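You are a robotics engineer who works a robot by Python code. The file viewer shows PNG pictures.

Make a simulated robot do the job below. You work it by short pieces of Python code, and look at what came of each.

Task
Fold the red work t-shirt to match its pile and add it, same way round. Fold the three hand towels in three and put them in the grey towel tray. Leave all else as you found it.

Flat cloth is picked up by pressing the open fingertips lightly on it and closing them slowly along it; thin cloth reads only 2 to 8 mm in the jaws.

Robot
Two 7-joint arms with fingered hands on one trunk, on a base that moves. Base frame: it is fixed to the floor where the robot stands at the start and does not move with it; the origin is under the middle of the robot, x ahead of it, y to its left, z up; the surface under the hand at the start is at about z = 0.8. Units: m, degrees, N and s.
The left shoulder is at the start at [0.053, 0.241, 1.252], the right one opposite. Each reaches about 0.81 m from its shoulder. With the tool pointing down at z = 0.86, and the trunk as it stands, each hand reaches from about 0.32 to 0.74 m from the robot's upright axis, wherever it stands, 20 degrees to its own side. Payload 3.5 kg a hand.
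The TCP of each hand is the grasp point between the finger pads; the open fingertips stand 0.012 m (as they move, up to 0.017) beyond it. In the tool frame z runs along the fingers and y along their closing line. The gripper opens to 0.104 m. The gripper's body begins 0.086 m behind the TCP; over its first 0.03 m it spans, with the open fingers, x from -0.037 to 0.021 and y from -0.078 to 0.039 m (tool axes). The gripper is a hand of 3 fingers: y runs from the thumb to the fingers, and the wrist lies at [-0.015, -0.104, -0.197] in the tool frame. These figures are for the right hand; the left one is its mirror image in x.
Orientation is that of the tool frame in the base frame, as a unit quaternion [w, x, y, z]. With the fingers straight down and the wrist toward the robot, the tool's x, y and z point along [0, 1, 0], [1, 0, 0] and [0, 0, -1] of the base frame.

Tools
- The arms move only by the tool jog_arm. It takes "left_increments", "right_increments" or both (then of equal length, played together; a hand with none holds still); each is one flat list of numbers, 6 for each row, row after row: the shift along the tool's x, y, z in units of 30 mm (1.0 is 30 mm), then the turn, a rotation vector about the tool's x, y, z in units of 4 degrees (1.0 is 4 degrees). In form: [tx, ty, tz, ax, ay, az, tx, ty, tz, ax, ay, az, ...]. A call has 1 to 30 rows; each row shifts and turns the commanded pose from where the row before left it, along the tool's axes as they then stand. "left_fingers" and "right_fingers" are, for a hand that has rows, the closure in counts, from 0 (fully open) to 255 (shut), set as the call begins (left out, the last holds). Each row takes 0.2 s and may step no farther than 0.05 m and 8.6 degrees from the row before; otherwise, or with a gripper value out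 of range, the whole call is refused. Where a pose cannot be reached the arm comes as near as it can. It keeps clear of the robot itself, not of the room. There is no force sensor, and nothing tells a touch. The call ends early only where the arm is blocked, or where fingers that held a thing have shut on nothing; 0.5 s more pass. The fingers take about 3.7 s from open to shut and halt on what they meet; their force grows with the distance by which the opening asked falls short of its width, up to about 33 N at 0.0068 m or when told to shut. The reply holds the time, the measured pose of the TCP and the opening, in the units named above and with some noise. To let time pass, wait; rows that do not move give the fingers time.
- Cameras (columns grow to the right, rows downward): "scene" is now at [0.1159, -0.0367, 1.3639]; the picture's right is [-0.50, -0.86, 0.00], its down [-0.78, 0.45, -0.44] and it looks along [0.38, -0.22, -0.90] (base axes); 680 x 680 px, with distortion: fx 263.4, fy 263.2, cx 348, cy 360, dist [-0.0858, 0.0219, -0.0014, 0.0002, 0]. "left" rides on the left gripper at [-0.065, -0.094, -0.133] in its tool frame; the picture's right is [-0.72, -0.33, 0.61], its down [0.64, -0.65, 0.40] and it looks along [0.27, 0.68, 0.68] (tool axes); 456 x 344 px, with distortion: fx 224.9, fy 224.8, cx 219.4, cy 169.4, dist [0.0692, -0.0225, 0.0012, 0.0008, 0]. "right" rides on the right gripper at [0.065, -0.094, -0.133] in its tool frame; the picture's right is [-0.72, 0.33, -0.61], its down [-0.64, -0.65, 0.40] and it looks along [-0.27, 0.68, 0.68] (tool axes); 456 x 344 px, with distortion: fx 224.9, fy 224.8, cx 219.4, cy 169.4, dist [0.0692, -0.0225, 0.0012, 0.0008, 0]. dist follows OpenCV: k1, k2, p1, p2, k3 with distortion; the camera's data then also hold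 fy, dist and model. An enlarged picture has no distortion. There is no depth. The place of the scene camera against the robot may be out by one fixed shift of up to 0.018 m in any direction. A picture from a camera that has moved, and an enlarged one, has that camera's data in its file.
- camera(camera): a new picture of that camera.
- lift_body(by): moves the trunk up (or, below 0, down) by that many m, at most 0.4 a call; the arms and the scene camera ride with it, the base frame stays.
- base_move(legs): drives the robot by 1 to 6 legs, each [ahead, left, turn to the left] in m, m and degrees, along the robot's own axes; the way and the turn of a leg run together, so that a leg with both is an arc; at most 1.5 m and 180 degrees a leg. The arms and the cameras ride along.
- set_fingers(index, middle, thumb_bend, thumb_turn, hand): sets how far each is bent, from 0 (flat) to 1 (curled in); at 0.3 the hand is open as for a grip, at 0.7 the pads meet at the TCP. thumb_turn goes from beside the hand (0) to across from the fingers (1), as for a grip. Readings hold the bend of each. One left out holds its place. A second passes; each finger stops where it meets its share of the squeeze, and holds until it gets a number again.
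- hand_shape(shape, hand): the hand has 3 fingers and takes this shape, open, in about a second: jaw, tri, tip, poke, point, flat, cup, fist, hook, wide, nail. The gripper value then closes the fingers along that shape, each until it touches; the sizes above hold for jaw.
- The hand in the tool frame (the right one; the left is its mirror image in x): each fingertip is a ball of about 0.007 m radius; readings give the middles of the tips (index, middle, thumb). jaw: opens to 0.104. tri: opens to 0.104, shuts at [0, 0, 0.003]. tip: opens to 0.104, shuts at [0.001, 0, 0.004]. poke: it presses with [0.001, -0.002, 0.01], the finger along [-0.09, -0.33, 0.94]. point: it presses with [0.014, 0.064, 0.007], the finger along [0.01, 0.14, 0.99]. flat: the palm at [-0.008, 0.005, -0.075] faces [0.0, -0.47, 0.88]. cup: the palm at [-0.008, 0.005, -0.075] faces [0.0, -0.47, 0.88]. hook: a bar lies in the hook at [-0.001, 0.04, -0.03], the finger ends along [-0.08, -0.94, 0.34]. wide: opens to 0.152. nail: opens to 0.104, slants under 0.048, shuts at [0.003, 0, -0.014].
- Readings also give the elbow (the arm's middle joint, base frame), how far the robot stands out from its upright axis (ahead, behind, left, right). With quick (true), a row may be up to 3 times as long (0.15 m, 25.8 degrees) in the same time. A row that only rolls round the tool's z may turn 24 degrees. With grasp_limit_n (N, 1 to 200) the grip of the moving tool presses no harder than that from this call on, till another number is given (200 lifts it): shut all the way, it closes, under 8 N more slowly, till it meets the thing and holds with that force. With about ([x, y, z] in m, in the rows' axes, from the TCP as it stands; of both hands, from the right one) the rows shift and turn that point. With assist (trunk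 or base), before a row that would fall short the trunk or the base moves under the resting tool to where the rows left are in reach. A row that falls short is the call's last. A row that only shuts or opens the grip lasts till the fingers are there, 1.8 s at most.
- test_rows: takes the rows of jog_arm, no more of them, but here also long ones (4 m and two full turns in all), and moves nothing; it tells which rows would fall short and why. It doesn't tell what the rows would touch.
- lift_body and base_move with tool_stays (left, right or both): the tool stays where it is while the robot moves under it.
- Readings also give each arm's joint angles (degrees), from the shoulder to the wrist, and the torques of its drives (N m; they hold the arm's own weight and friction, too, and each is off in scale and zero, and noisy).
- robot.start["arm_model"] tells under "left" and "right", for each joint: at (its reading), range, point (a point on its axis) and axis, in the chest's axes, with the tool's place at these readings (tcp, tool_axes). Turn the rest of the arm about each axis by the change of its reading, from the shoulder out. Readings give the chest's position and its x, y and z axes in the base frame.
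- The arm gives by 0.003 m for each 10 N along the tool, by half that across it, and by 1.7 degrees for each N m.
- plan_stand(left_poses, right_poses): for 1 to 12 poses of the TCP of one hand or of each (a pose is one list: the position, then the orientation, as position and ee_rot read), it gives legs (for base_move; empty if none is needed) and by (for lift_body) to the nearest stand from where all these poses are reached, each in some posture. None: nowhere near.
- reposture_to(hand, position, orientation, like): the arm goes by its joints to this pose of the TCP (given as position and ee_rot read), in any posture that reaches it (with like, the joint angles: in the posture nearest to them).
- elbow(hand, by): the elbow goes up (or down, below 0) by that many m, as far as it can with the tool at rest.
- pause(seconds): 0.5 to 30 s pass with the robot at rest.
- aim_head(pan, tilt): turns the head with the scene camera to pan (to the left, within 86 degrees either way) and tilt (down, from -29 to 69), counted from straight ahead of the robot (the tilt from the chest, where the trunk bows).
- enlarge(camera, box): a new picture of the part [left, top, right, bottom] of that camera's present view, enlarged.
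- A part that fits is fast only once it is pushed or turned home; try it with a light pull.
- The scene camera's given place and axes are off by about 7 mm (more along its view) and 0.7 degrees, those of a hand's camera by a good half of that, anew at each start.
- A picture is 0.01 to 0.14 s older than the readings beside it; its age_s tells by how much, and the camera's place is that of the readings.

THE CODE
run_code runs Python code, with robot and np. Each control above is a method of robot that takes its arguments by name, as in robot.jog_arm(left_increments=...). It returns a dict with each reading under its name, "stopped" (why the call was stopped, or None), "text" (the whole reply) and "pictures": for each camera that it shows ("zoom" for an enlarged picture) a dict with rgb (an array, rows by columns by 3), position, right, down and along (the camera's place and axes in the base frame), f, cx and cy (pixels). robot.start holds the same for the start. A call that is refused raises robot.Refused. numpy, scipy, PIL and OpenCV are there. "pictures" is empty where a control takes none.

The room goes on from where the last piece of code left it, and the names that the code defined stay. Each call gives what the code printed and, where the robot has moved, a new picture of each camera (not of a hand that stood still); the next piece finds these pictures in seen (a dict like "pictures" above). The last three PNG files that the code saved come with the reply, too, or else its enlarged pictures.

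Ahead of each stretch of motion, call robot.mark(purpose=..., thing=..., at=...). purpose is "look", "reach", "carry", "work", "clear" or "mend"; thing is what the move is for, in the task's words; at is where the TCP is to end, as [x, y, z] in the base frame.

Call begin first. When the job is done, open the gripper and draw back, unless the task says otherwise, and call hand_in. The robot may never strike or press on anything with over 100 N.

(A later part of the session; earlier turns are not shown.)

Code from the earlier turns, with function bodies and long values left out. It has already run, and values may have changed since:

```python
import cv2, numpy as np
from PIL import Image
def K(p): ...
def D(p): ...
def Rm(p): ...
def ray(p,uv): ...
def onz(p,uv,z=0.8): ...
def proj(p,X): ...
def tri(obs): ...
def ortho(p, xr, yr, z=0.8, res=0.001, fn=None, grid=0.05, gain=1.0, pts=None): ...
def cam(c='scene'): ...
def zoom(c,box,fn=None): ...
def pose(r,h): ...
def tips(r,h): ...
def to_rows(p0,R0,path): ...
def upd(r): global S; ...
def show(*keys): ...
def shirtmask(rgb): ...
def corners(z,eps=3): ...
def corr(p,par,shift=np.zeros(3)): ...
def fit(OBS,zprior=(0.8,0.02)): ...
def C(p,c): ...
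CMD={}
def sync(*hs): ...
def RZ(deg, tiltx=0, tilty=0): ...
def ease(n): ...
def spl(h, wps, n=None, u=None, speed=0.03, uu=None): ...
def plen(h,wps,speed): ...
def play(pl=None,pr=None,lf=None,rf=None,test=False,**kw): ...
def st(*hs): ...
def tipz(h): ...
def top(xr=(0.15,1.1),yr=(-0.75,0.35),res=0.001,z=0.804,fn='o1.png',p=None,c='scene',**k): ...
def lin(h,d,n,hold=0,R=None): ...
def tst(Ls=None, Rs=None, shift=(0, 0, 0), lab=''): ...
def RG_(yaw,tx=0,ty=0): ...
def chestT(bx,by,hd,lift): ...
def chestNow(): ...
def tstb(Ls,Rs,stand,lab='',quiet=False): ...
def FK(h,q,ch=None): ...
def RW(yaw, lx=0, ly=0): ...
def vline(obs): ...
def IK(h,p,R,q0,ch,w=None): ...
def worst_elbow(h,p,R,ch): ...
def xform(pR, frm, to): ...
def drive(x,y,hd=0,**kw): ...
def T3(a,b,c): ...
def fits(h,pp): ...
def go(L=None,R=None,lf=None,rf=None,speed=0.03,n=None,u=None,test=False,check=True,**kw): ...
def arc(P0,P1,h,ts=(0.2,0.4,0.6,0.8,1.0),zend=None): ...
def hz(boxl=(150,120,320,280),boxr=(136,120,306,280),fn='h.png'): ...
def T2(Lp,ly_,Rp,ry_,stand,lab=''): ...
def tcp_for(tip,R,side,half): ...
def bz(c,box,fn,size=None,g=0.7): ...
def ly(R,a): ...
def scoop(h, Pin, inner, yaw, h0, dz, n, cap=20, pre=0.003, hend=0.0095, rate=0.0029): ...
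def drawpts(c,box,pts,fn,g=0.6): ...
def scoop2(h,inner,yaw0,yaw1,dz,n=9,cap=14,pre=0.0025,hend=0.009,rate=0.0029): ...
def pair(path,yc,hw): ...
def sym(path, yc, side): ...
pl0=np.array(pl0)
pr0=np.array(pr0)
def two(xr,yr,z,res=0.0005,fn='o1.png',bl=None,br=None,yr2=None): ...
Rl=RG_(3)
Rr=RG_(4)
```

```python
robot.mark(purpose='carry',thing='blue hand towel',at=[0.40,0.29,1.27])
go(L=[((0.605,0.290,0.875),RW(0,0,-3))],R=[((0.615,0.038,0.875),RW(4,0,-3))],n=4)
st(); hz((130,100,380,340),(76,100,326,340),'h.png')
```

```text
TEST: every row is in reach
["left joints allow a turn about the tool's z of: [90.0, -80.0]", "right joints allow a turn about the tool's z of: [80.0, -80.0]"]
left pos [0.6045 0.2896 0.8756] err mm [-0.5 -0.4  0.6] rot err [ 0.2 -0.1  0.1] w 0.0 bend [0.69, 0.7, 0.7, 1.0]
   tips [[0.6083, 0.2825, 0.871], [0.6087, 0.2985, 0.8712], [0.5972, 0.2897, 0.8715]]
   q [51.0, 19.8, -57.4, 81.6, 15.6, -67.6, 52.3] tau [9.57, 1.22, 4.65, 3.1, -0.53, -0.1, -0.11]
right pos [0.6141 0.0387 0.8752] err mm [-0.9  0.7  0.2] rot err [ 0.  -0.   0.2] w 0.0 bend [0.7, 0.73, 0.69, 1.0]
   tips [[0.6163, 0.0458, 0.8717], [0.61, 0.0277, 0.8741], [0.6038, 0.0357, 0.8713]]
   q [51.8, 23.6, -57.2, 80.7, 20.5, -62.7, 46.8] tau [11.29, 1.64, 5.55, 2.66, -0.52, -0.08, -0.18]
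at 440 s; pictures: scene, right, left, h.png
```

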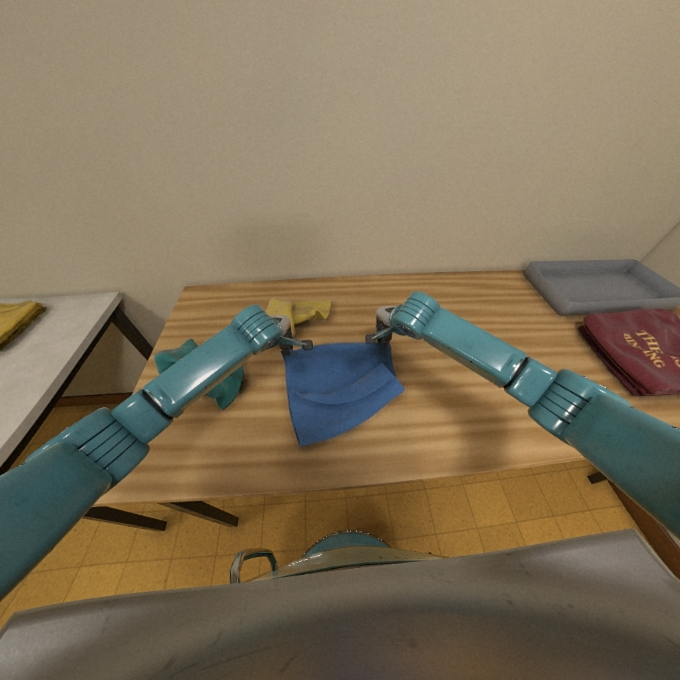

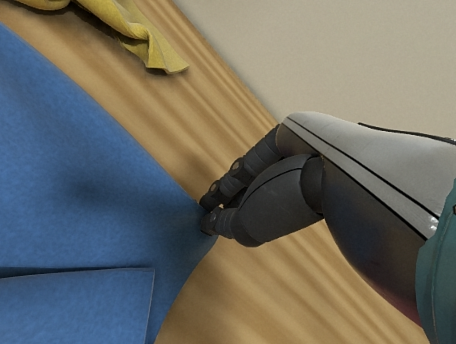

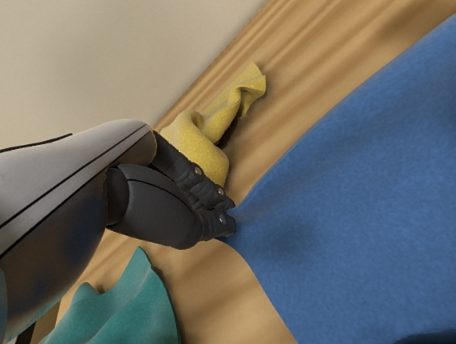

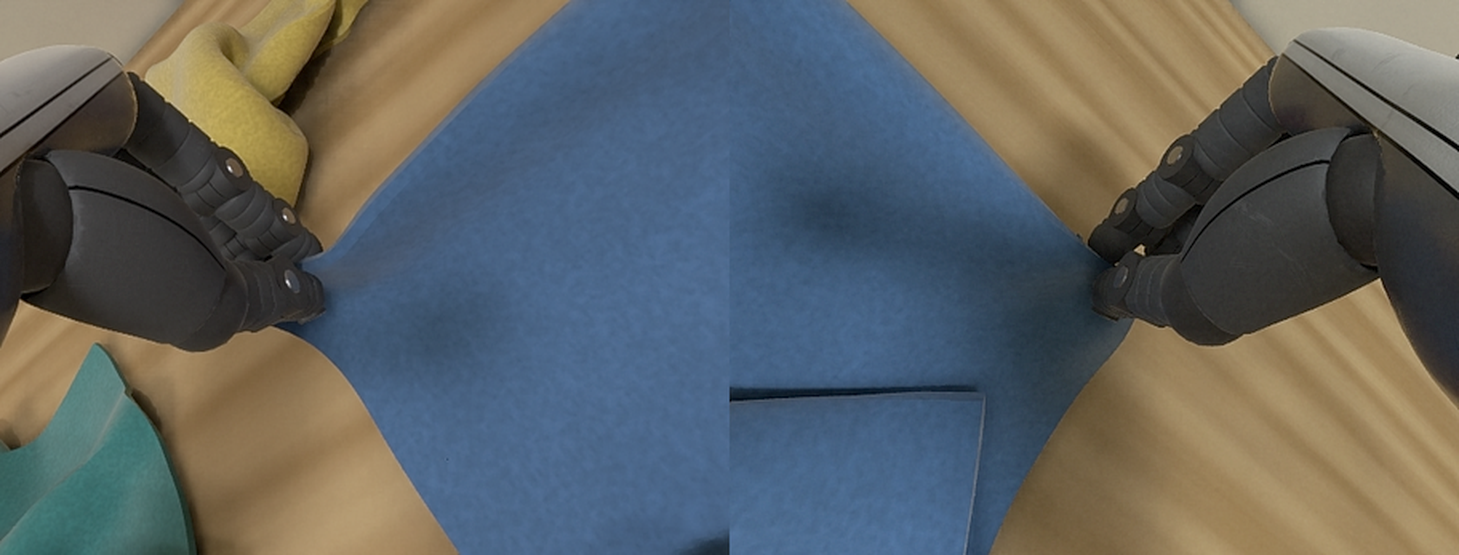

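```python
def pair2(path,hw):
    L=[((x,y+hw,z),RW(-yw,0,ln)) for x,y,z,yw,ln in path]; R=[((x,y-hw,z),RW(yw,0,ln)) for x,y,z,yw,ln in path]; return L,R
P1=[(0.56,0.162,1.0,4,-10),(0.49,0.15,1.16,8,-20),(0.42,0.125,1.265,10,-24),(0.365,0.11,1.275,10,-20)]
P2=[(0.375,0.11,1.235,10,-20),(0.52,0.11,1.085,8,-18),(0.665,0.11,0.94,6,-12)]
L,R=pair2(P1+P2,0.1235)
print(go(L=L,R=R,test=True))
L,R=pair2(P1,0.1235)
go(L=L,R=R,speed=0.03)
st()
_=bz('scene',(200,100,500,500),'s.png',g=0.85)
```

```text
TEST: right hand would fall short: row 15, 16, 17, 18, 19, 20 (row 15: joint 4 at its end (1 is at the shoulder); short by 0.036 m and 2.0 degrees; another posture of the arm reaches the last pose; with assist the robot looks for a place from which the rows are in reach)
False
TEST: right hand would fall short: row 15, 16, 17 (row 15: joint 4 at its end (1 is at the shoulder); short by 0.012 m and 1.0 degrees; the last pose is in reach with the trunk moved by -0.05 m; with assist the robot looks for a place from which the rows are in reach)
Traceback (most recent call last):
  File "code161", line 8, in <module>
    go(L=L,R=R,speed=0.03)
    ~~^^^^^^^^^^^^^^^^^^^^
  File "code72", line 12, in go
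    if check and not play(pl,pr,test=True): raise RuntimeError('out of reach')
                                            ^^^^^^^^^^^^^^^^^^^^^^^^^^^^^^^^^^
RuntimeError: out of reach
at 440 s; pictures: scene
```

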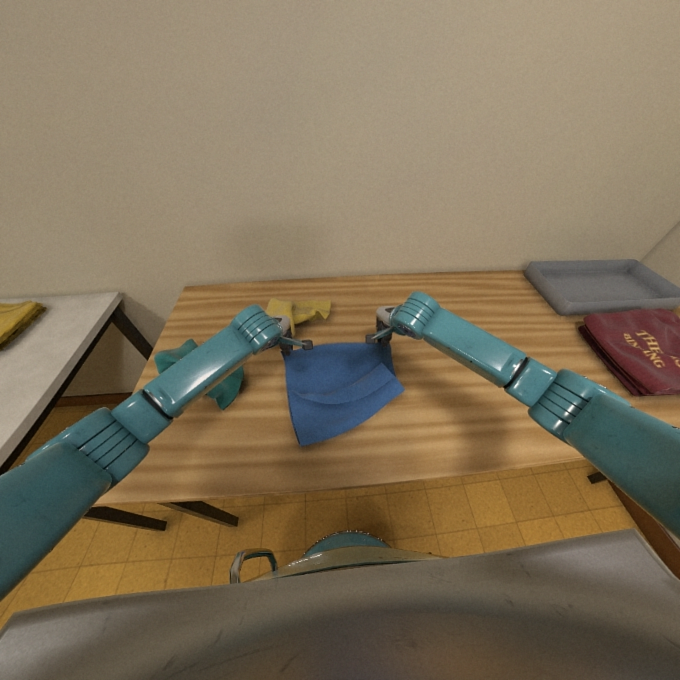

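```python
for yw,ln,xx in ((25,-12,0.37),(35,-15,0.365),(20,-5,0.37),(30,-8,0.36)):
    P1=[(0.56,0.162,1.0,8,-8),(0.49,0.15,1.16,yw*0.6,ln),(0.42,0.135,1.265,yw,ln),(xx,0.125,1.275,yw,ln)]
    P2=[(xx+0.01,0.12,1.235,yw,ln),(0.52,0.115,1.085,yw*0.6,-14),(0.665,0.115,0.94,8,-12)]
    L,R=pair2(P1+P2,0.1235); print(yw,ln,xx); go(L=L,R=R,test=True)
```

```text
25 -12 0.37
TEST: every row is in reach
35 -15 0.365
TEST: right hand would fall short: row 18 (row 18: joint 4 at its end (1 is at the shoulder); short by 0.037 m and 3.0 degrees; another posture of the arm reaches the last pose; with assist the robot looks for a place from which the rows are in reach)
20 -5 0.37
TEST: every row is in reach
30 -8 0.36
TEST: every row is in reach
at 440 s; pictures: scene
```

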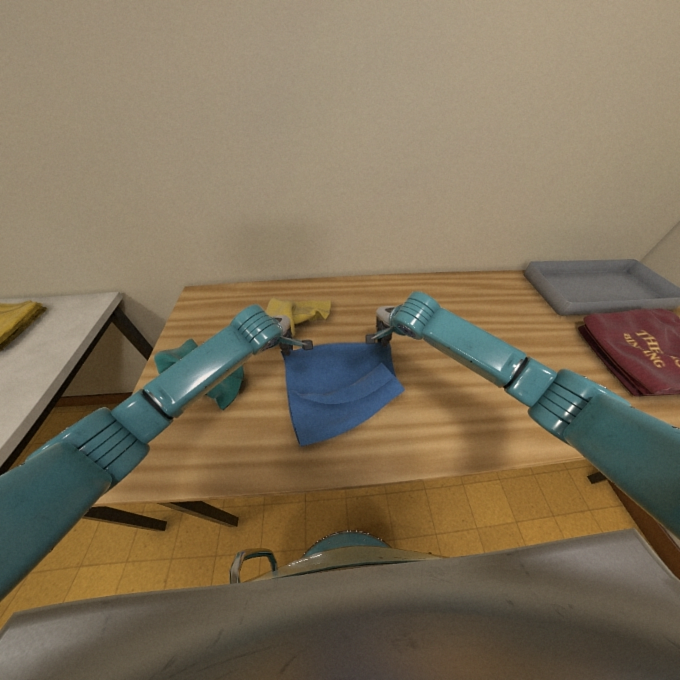

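```python
yw,ln,xx=20,-6,0.365
P1=[(0.56,0.162,1.0,8,-8),(0.49,0.15,1.16,yw*0.6,ln),(0.42,0.135,1.265,yw,ln),(xx,0.12,1.275,yw,ln)]
L,R=pair2(P1,0.1235)
go(L=L,R=R,speed=0.03)
st()
z=bz('scene',(200,100,500,500),'s.png',g=0.85)
```

```text
TEST: every row is in reach
["left joints allow a turn about the tool's z of: [210.0, -140.0]", "right joints allow a turn about the tool's z of: [150.0, -210.0]"]
left pos [0.3639 0.2444 1.2757] err mm [-1.1  0.9  0.7] rot err [-0.2  0.2  0.1] w 0.0 bend [0.68, 0.7, 0.7, 1.0]
   tips [[0.3654, 0.2365, 1.271], [0.3711, 0.2514, 1.2719], [0.3573, 0.2471, 1.2713]]
   q [119.6, 32.3, -64.4, 128.9, 86.4, -99.3, 76.2] tau [6.94, -0.28, 4.06, -2.16, -0.26, -0.42, -0.16]
right pos [ 0.3634 -0.0027  1.2746] err mm [-1.6  0.8 -0.4] rot err [-0.  -0.2  0.1] w 0.0 bend [0.7, 0.73, 0.69, 1.0]
   tips [[0.3644, 0.0044, 1.2713], [0.3611, -0.0147, 1.2732], [0.354, -0.0086, 1.2707]]
   q [107.3, 53.1, -48.1, 135.0, 91.4, -102.3, 60.0] tau [6.39, -0.06, 4.42, -2.05, -0.43, -0.43, -0.26]
at 444 s; pictures: scene, right, left, s.png
```

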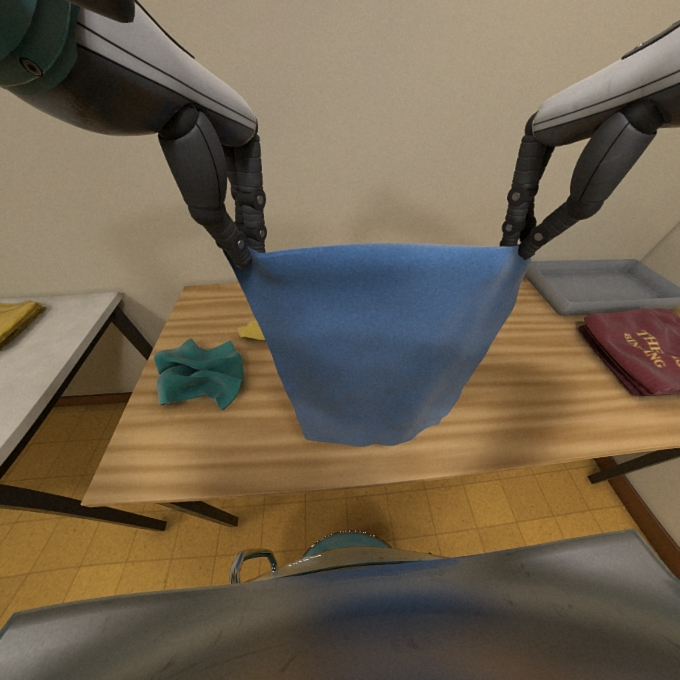

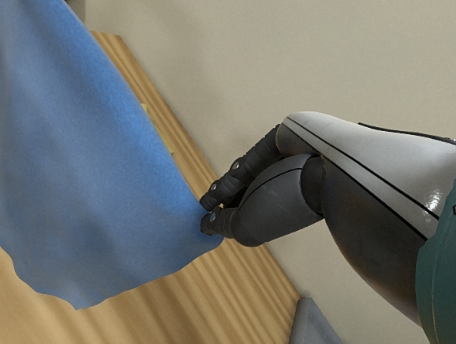

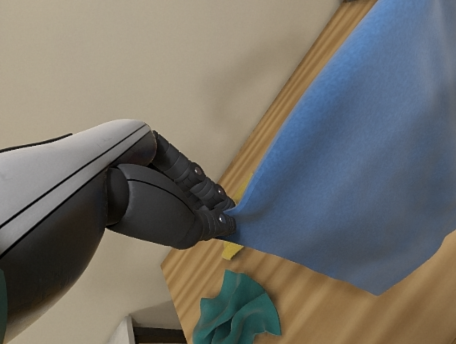

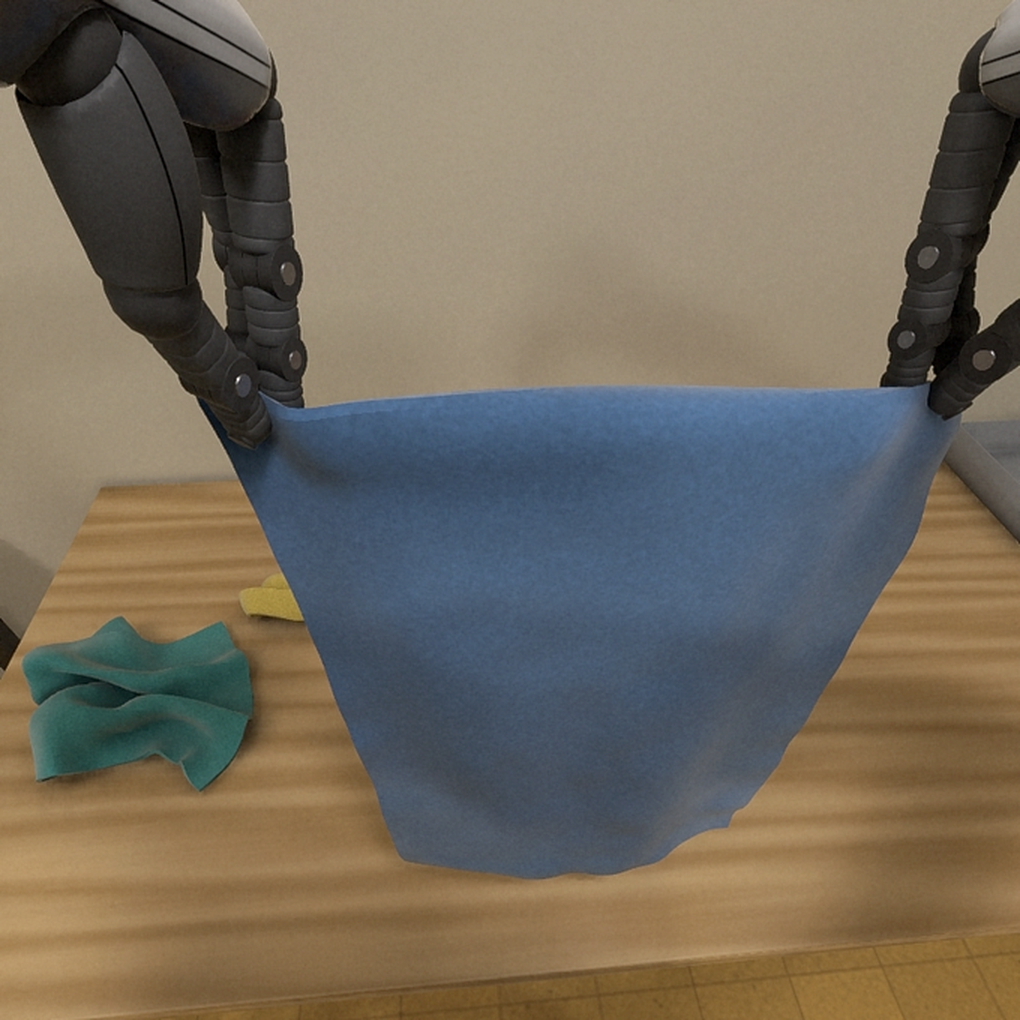

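```python
robot.mark(purpose='work',thing='blue hand towel (lay flat)',at=[0.68,0.235,0.925])
P2=[(0.378,0.117,1.238,19,-7),(0.52,0.112,1.092,13,-11),(0.68,0.11,0.93,7,-13)]
L,R=pair2(P2,0.1235)
go(L=L,R=R,speed=0.026)
st()
top((0.25,0.8),(-0.15,0.4),0.0006,0.805,'o1.png')
```

```text
TEST: every row is in reach
["left joints allow a turn about the tool's z of: [30.0, -60.0]", "right joints allow a turn about the tool's z of: [90.0, -20.0]"]
left pos [0.6793 0.2341 0.93  ] err mm [-0.7  0.6  0. ] rot err [-0.2 -0.1  0.3] w 0.0 bend [0.68, 0.7, 0.7, 1.0]
   tips [[0.683, 0.2266, 0.9259], [0.6868, 0.2424, 0.9264], [0.6729, 0.2351, 0.9247]]
   q [78.9, 14.1, -93.7, 65.7, 28.3, -48.8, 70.4] tau [10.84, 0.09, 4.8, 0.93, -0.48, 0.03, 0.02]
right pos [ 0.6788 -0.0133  0.9302] err mm [-1.2  0.2  0.2] rot err [ 0.1 -0.  -0. ] w 0.0 bend [0.7, 0.73, 0.69, 1.0]
   tips [[0.6817, -0.0065, 0.9274], [0.6741, -0.0245, 0.9279], [0.6702, -0.0169, 0.9246]]
   q [67.1, 32.3, -73.3, 75.3, 28.5, -46.2, 50.5] tau [11.7, 2.33, 6.44, 2.04, -0.46, 0.18, -0.07]
at 449 s; pictures: scene, right, left, o1.png
```

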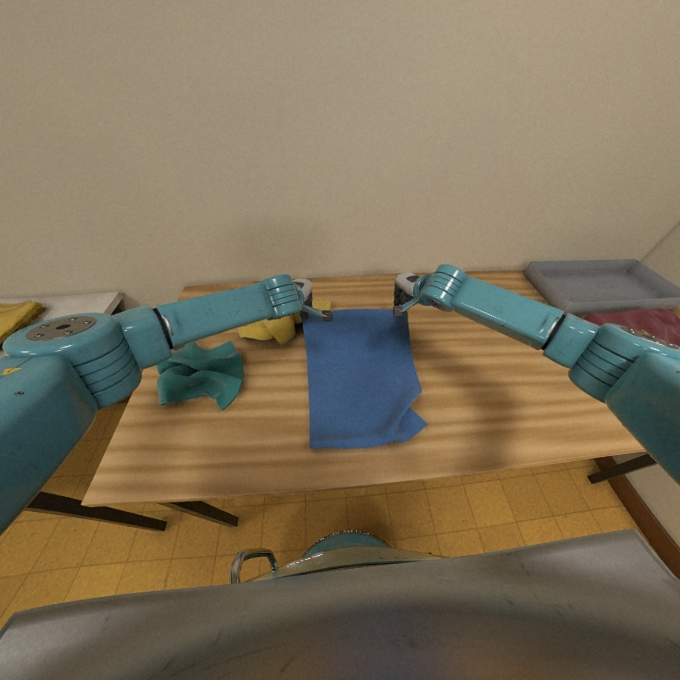

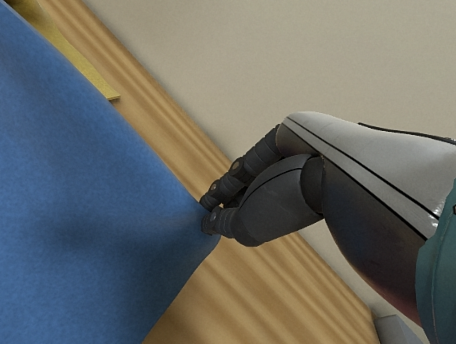

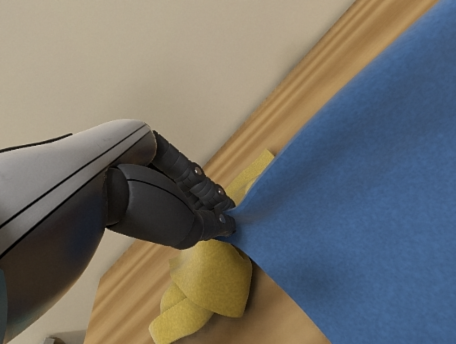

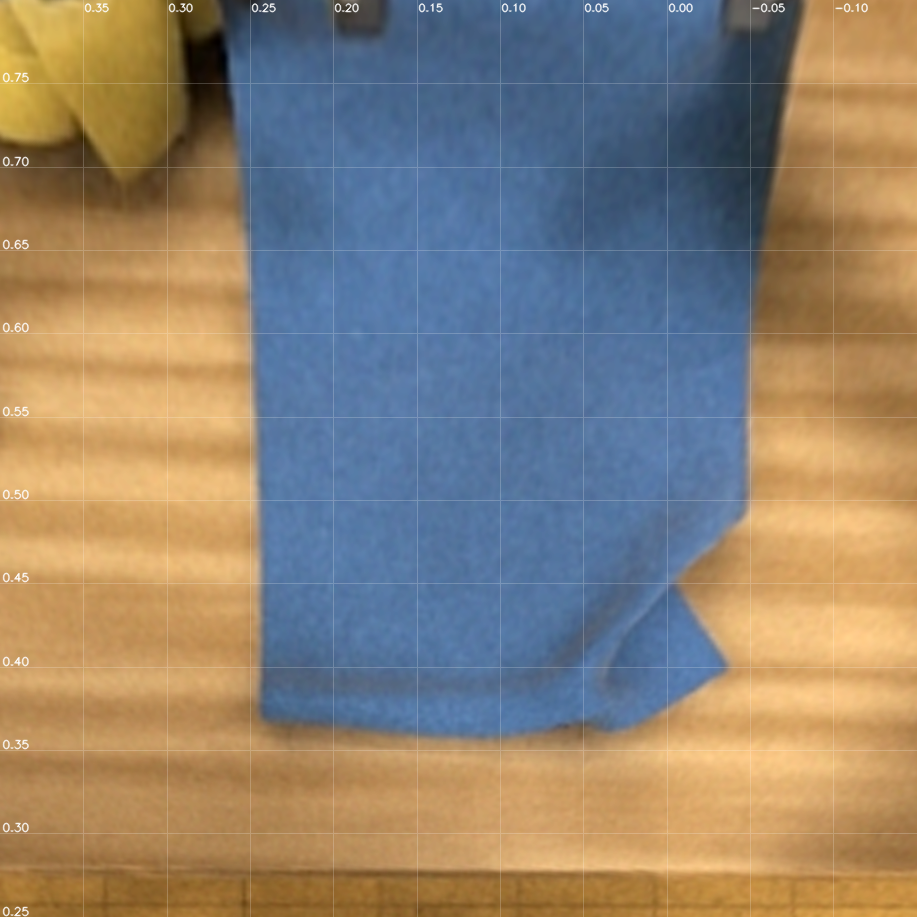

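```python
z=bz('scene',(295,360,440,470),'s.png',g=0.85)
```

```text
at 449 s; pictures: s.png
```

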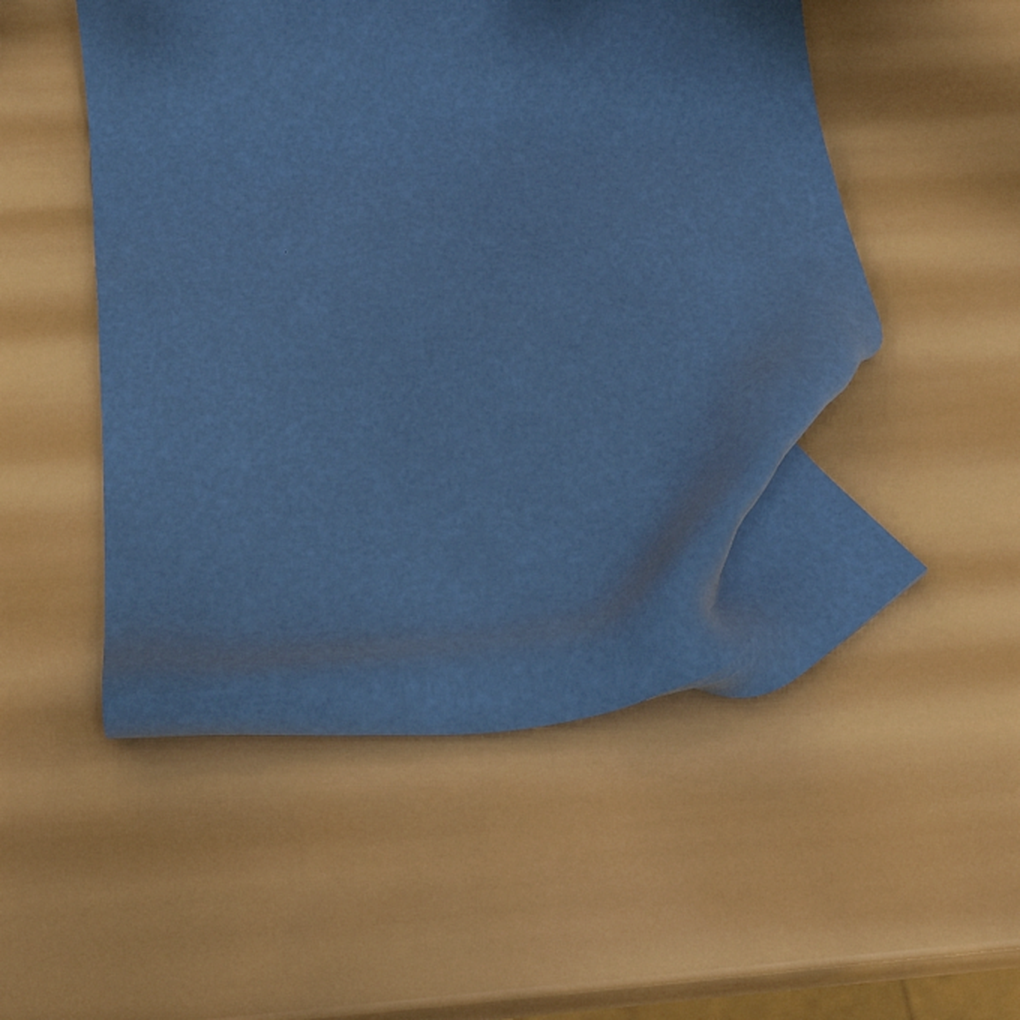

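```python
robot.mark(purpose='work',thing='blue hand towel (fold first third)',at=[0.533,0.228,0.83])
P3=[(0.63,0.108,0.925,6,-12),(0.575,0.105,0.89,4,-12),(0.545,0.103,0.855,3,-12),(0.533,0.102,0.831,2,-12)]
L,R=pair2(P3,0.1235)
go(L=L,R=R,n=9)
st()
top((0.25,0.8),(-0.15,0.4),0.0006,0.81,'o1.png')
hz((130,60,456,340),(0,60,366,340))
```

```text
TEST: every row is in reach
["left joints allow a turn about the tool's z of: [150.0, -110.0]", "right joints allow a turn about the tool's z of: [170.0, -70.0]"]
left pos [0.532  0.2263 0.8325] err mm [-1.   0.8  1.5] rot err [-0.3 -0.2 -0.1] w 0.0 bend [0.69, 0.7, 0.7, 1.0]
   tips [[0.5363, 0.2191, 0.8285], [0.5386, 0.2352, 0.8286], [0.5255, 0.2266, 0.8273]]
   q [65.0, 20.5, -100.3, 92.0, 5.3, -68.9, 96.4] tau [7.78, -0.61, 4.14, 2.04, -0.22, -0.17, 0.08]
right pos [ 0.531  -0.0203  0.8315] err mm [-2.   1.2  0.5] rot err [-0.2 -0.  -0.3] w 0.0 bend [0.7, 0.73, 0.69, 1.0]
   tips [[0.5344, -0.0137, 0.8288], [0.5267, -0.0307, 0.8288], [0.5221, -0.0231, 0.8259]]
   q [45.0, 43.8, -73.9, 102.0, 0.8, -55.8, 76.3] tau [7.26, 2.86, 5.72, 2.92, -0.45, 0.07, 0.02]
at 452 s; pictures: scene, right, left, o1.png, h.png
```

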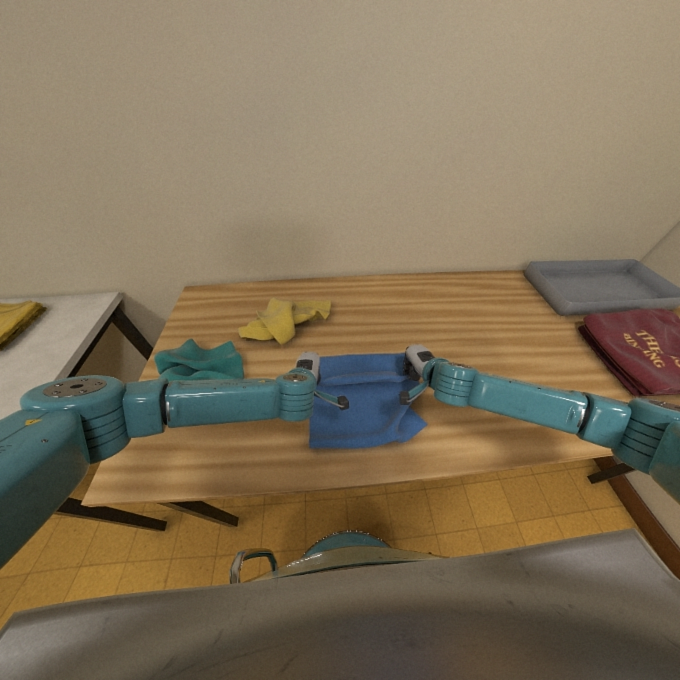

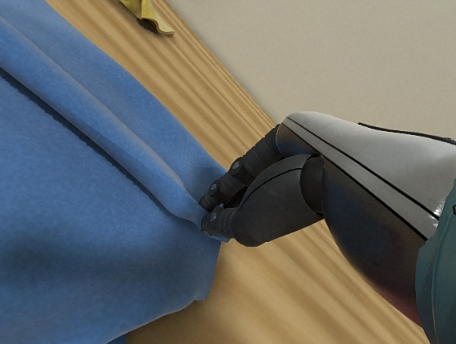

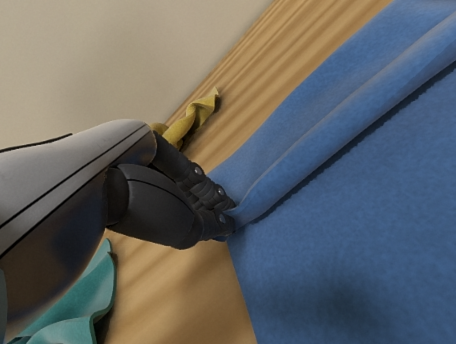

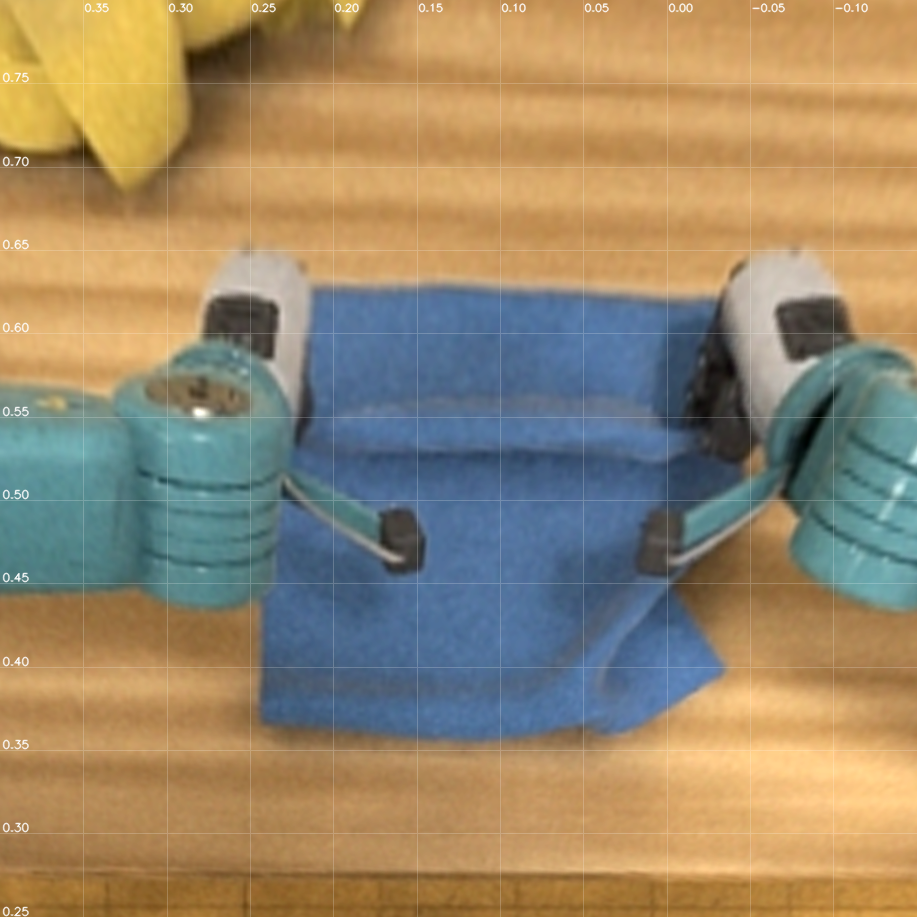

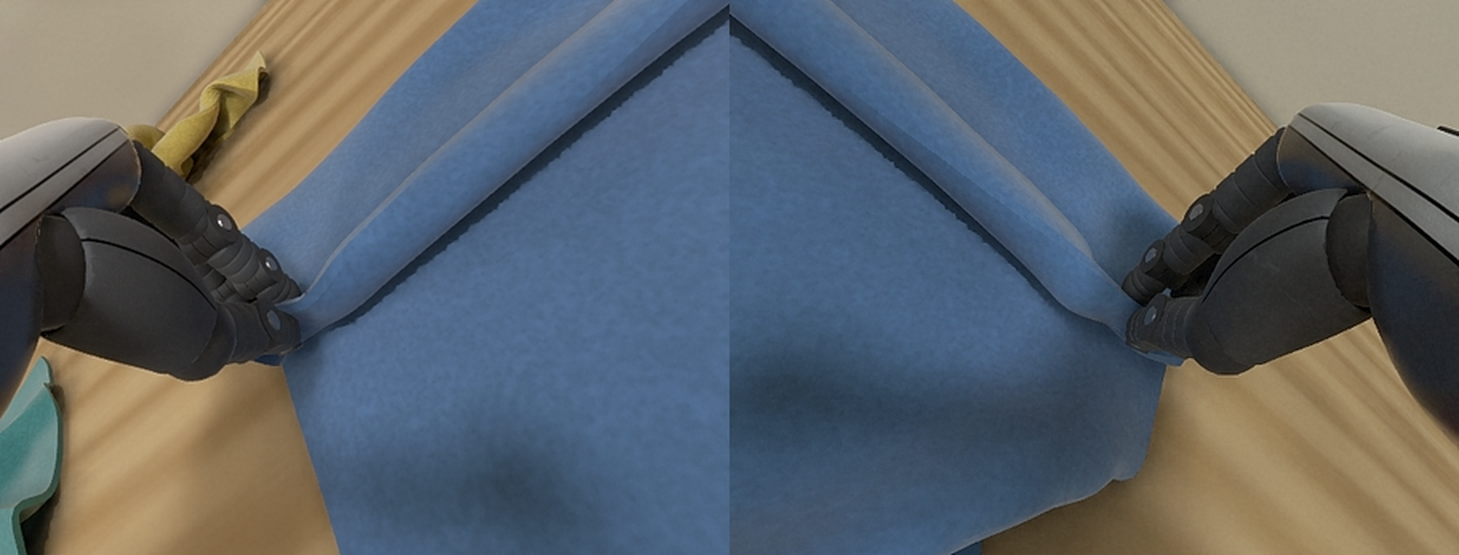

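```python
robot.mark(purpose='clear',thing='blue hand towel (first third)',at=[0.535,0.226,0.838])
go(L=[((0.538,0.226,0.838),RG_(-2,0))],R=[((0.537,-0.021,0.838),RG_(2,0))],lf=135,rf=135,n=8)
st()
hz((130,60,456,340),(0,60,366,340))
z=bz('scene',(295,330,440,430),'s.png',g=0.85)
```

```text
TEST: every row is in reach
["left joints allow a turn about the tool's z of: [50.0, -90.0]", "right joints allow a turn about the tool's z of: [130.0, -40.0]"]
left pos [0.5368 0.2268 0.838 ] err mm [-1.2  0.8  0. ] rot err [-0.   0.1 -0.1] w 0.049 bend [0.52, 0.51, 0.51, 1.0]
   tips [[0.5677, 0.2199, 0.835], [0.5691, 0.2369, 0.8352], [0.5034, 0.2276, 0.8336]]
   q [69.0, 19.4, -96.6, 87.2, 25.0, -65.9, 84.8] tau [9.77, -2.0, 5.39, 1.86, -0.24, 0.14, 0.07]
right pos [ 0.5361 -0.0207  0.8391] err mm [-0.9  0.3  1.1] rot err [-0.  -0.1  0.1] w 0.0488 bend [0.51, 0.51, 0.51, 1.0]
   tips [[0.567, -0.0134, 0.8365], [0.5688, -0.0307, 0.8362], [0.504, -0.0223, 0.8356]]
   q [54.0, 42.2, -75.6, 97.6, 23.2, -59.3, 65.3] tau [8.99, 1.97, 6.25, 2.9, -0.33, 0.26, 0.0]
at 454 s; pictures: scene, right, left, h.png, s.png
```

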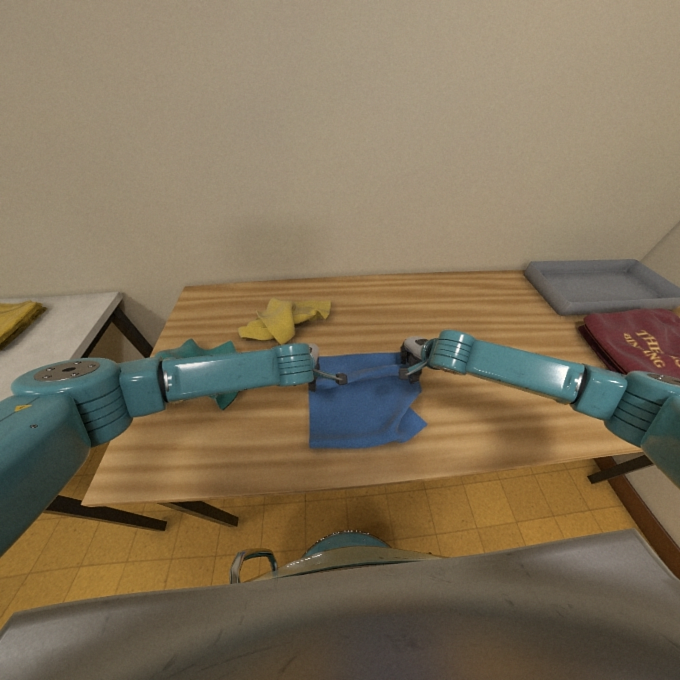

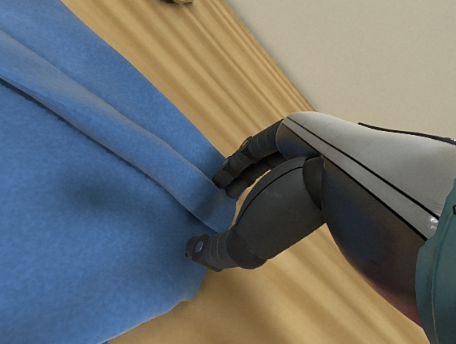

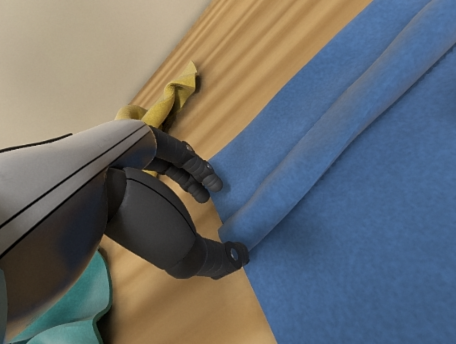

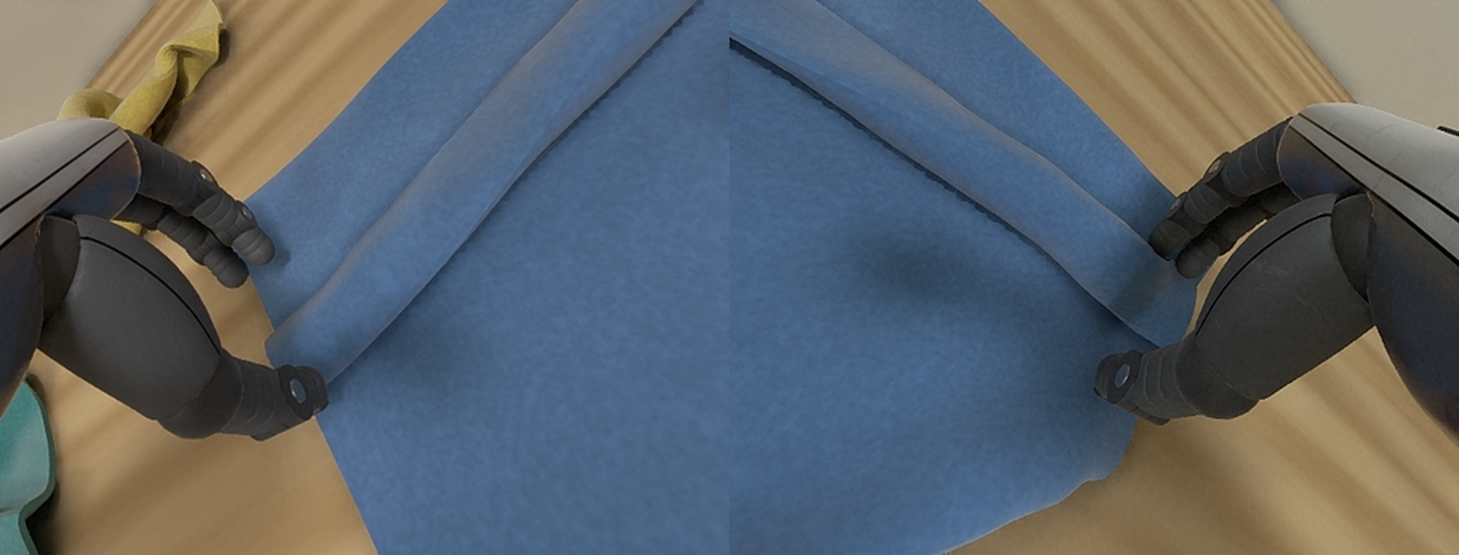

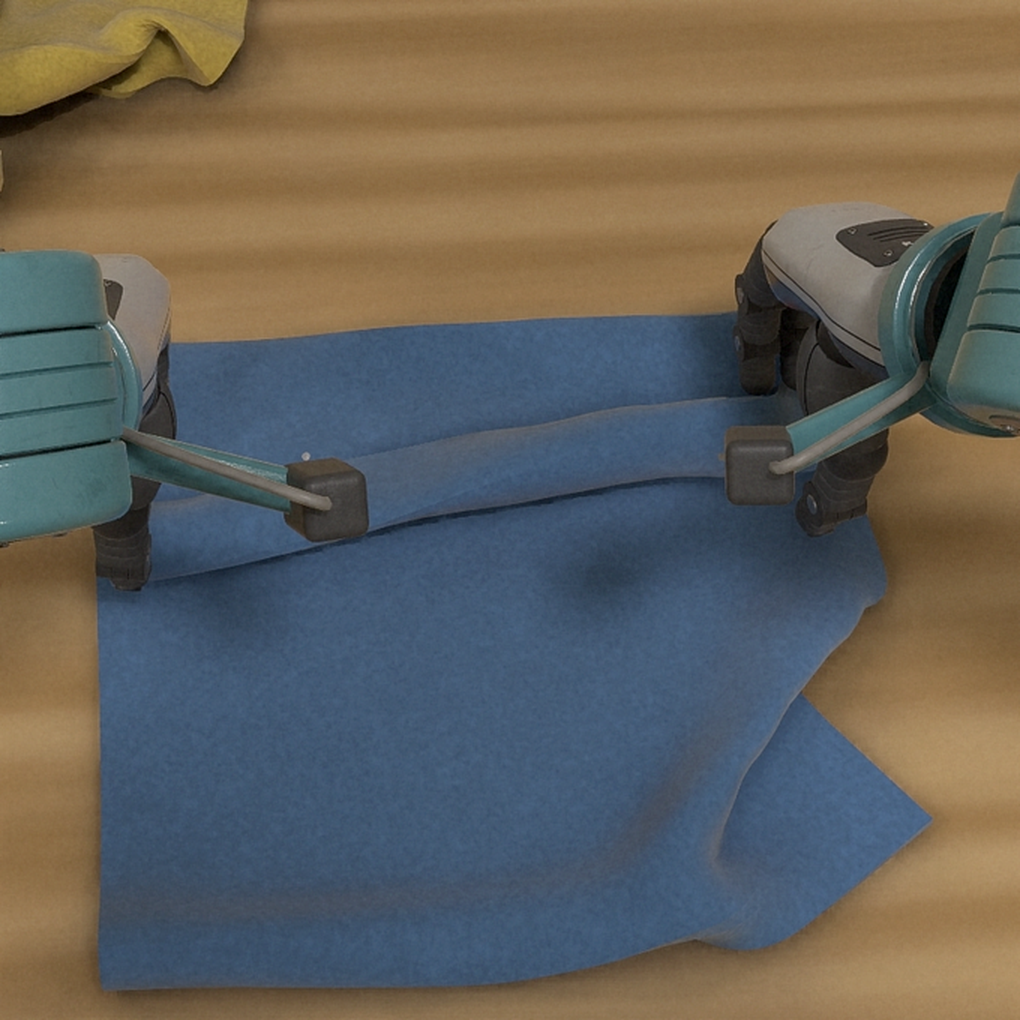

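```python
two((0.47,0.65),(-0.07,0.28),0.82,0.0005,'o1.png')
z=zoom('scene',(295,330,440,430)); top((0.47,0.65),(-0.07,0.28),0.0004,0.82,'o2.png',z,'scene')
_=bz('right',(130,140,260,250),'r.png',g=0.8)
```

```text
at 454 s; pictures: o1.png, o2.png, r.png
```

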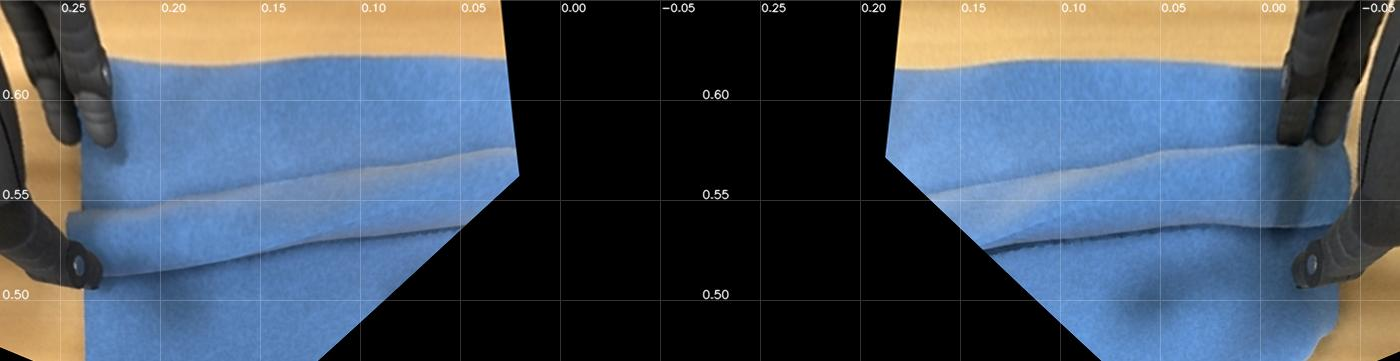

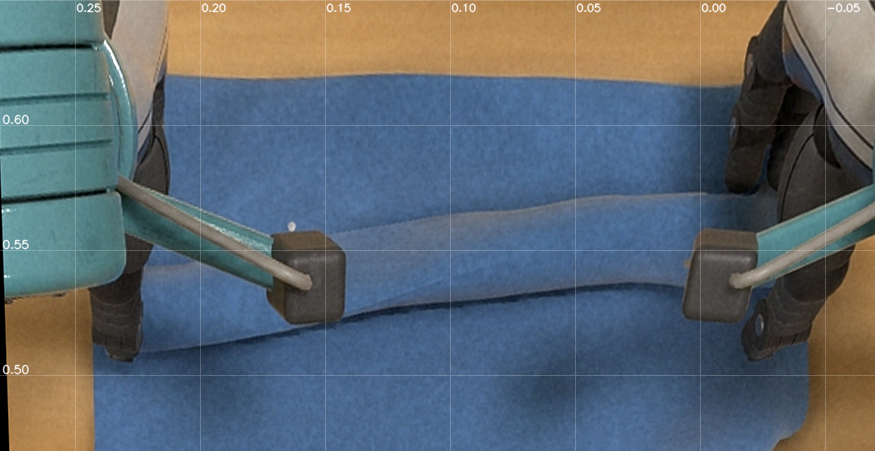

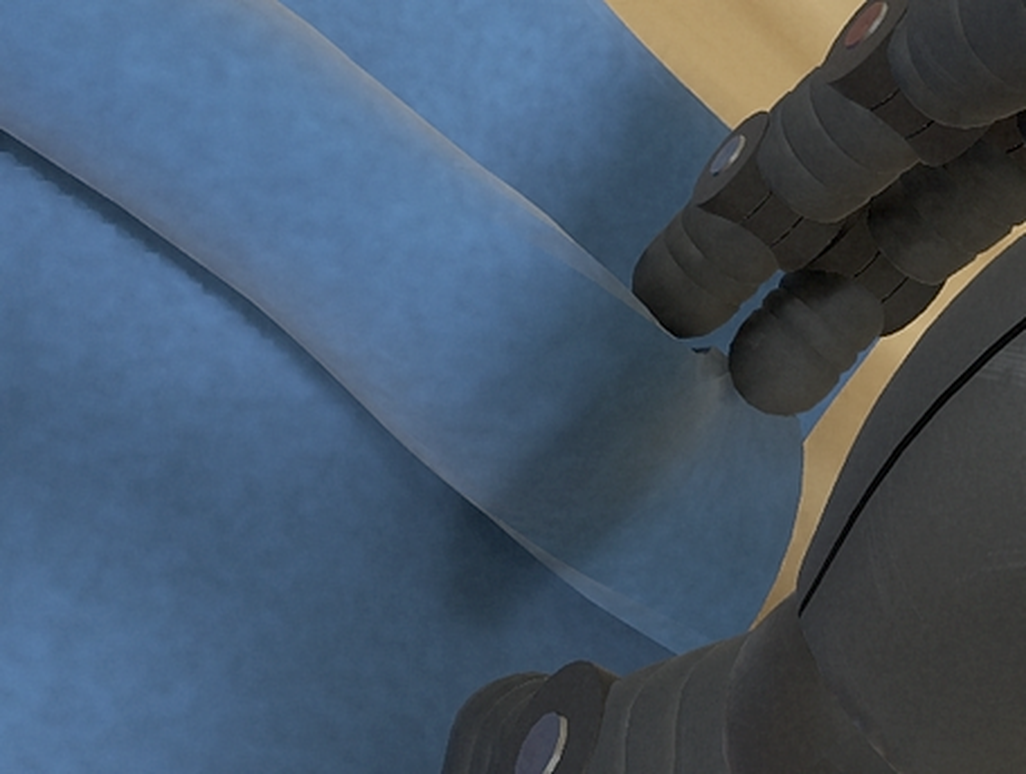

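```python
robot.mark(purpose='work',thing='blue hand towel (smooth the edge)',at=[0.48,0.19,0.83])
def tp(pts,side,hg):
    return [(tcp_for((x,y,z),RG_(yw,tl),side,hg),RG_(yw,tl)) for x,y,z,yw,tl in pts]
L=tp([(0.575,0.205,0.833,-12,6),(0.566,0.19,0.820,-18,10),(0.548,0.19,0.8195,-18,10),(0.53,0.19,0.823,-18,10),(0.51,0.19,0.826,-18,10)],'f',0.032)
R=tp([(0.592,-0.005,0.836,12,6),(0.596,0.015,0.821,18,10),(0.578,0.015,0.8205,18,10),(0.555,0.015,0.824,18,10),(0.53,0.015,0.827,18,10)],'f',0.032)
go(L=L,R=R,n=12,u=[0,0.25,0.45,0.6,0.78,1])
st()
hz((130,60,456,340),(0,60,366,340))
z=bz('scene',(295,330,440,430),'s.png',g=0.85)
```

```text
TEST: every row is in reach
["left joints allow a turn about the tool's z of: [40.0, -100.0]", "right joints allow a turn about the tool's z of: [140.0, -100.0]"]
left pos [0.4792 0.201  0.8347] err mm [-1.2  1.4  0.5] rot err [ 0.  -0.2  0. ] w 0.049 bend [0.52, 0.51, 0.51, 1.0]
   tips [[0.506, 0.1861, 0.8264], [0.5121, 0.202, 0.8263], [0.4471, 0.2111, 0.8362]]
   q [72.3, 19.5, -99.9, 91.7, 39.3, -61.4, 70.0] tau [9.02, -1.3, 5.41, 1.88, -0.16, 0.11, 0.14]
right pos [0.4992 0.0058 0.8352] err mm [-1.2  0.4  0. ] rot err [-0.1  0.   0.1] w 0.0486 bend [0.51, 0.51, 0.51, 1.0]
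   tips [[0.5261, 0.0211, 0.8273], [0.5325, 0.0049, 0.8267], [0.4687, -0.0046, 0.8373]]
   q [59.0, 41.6, -80.1, 97.6, 40.8, -57.8, 46.3] tau [9.17, 1.91, 6.29, 2.25, -0.09, 0.36, -0.07]
at 457 s; pictures: scene, right, left, h.png, s.png
```

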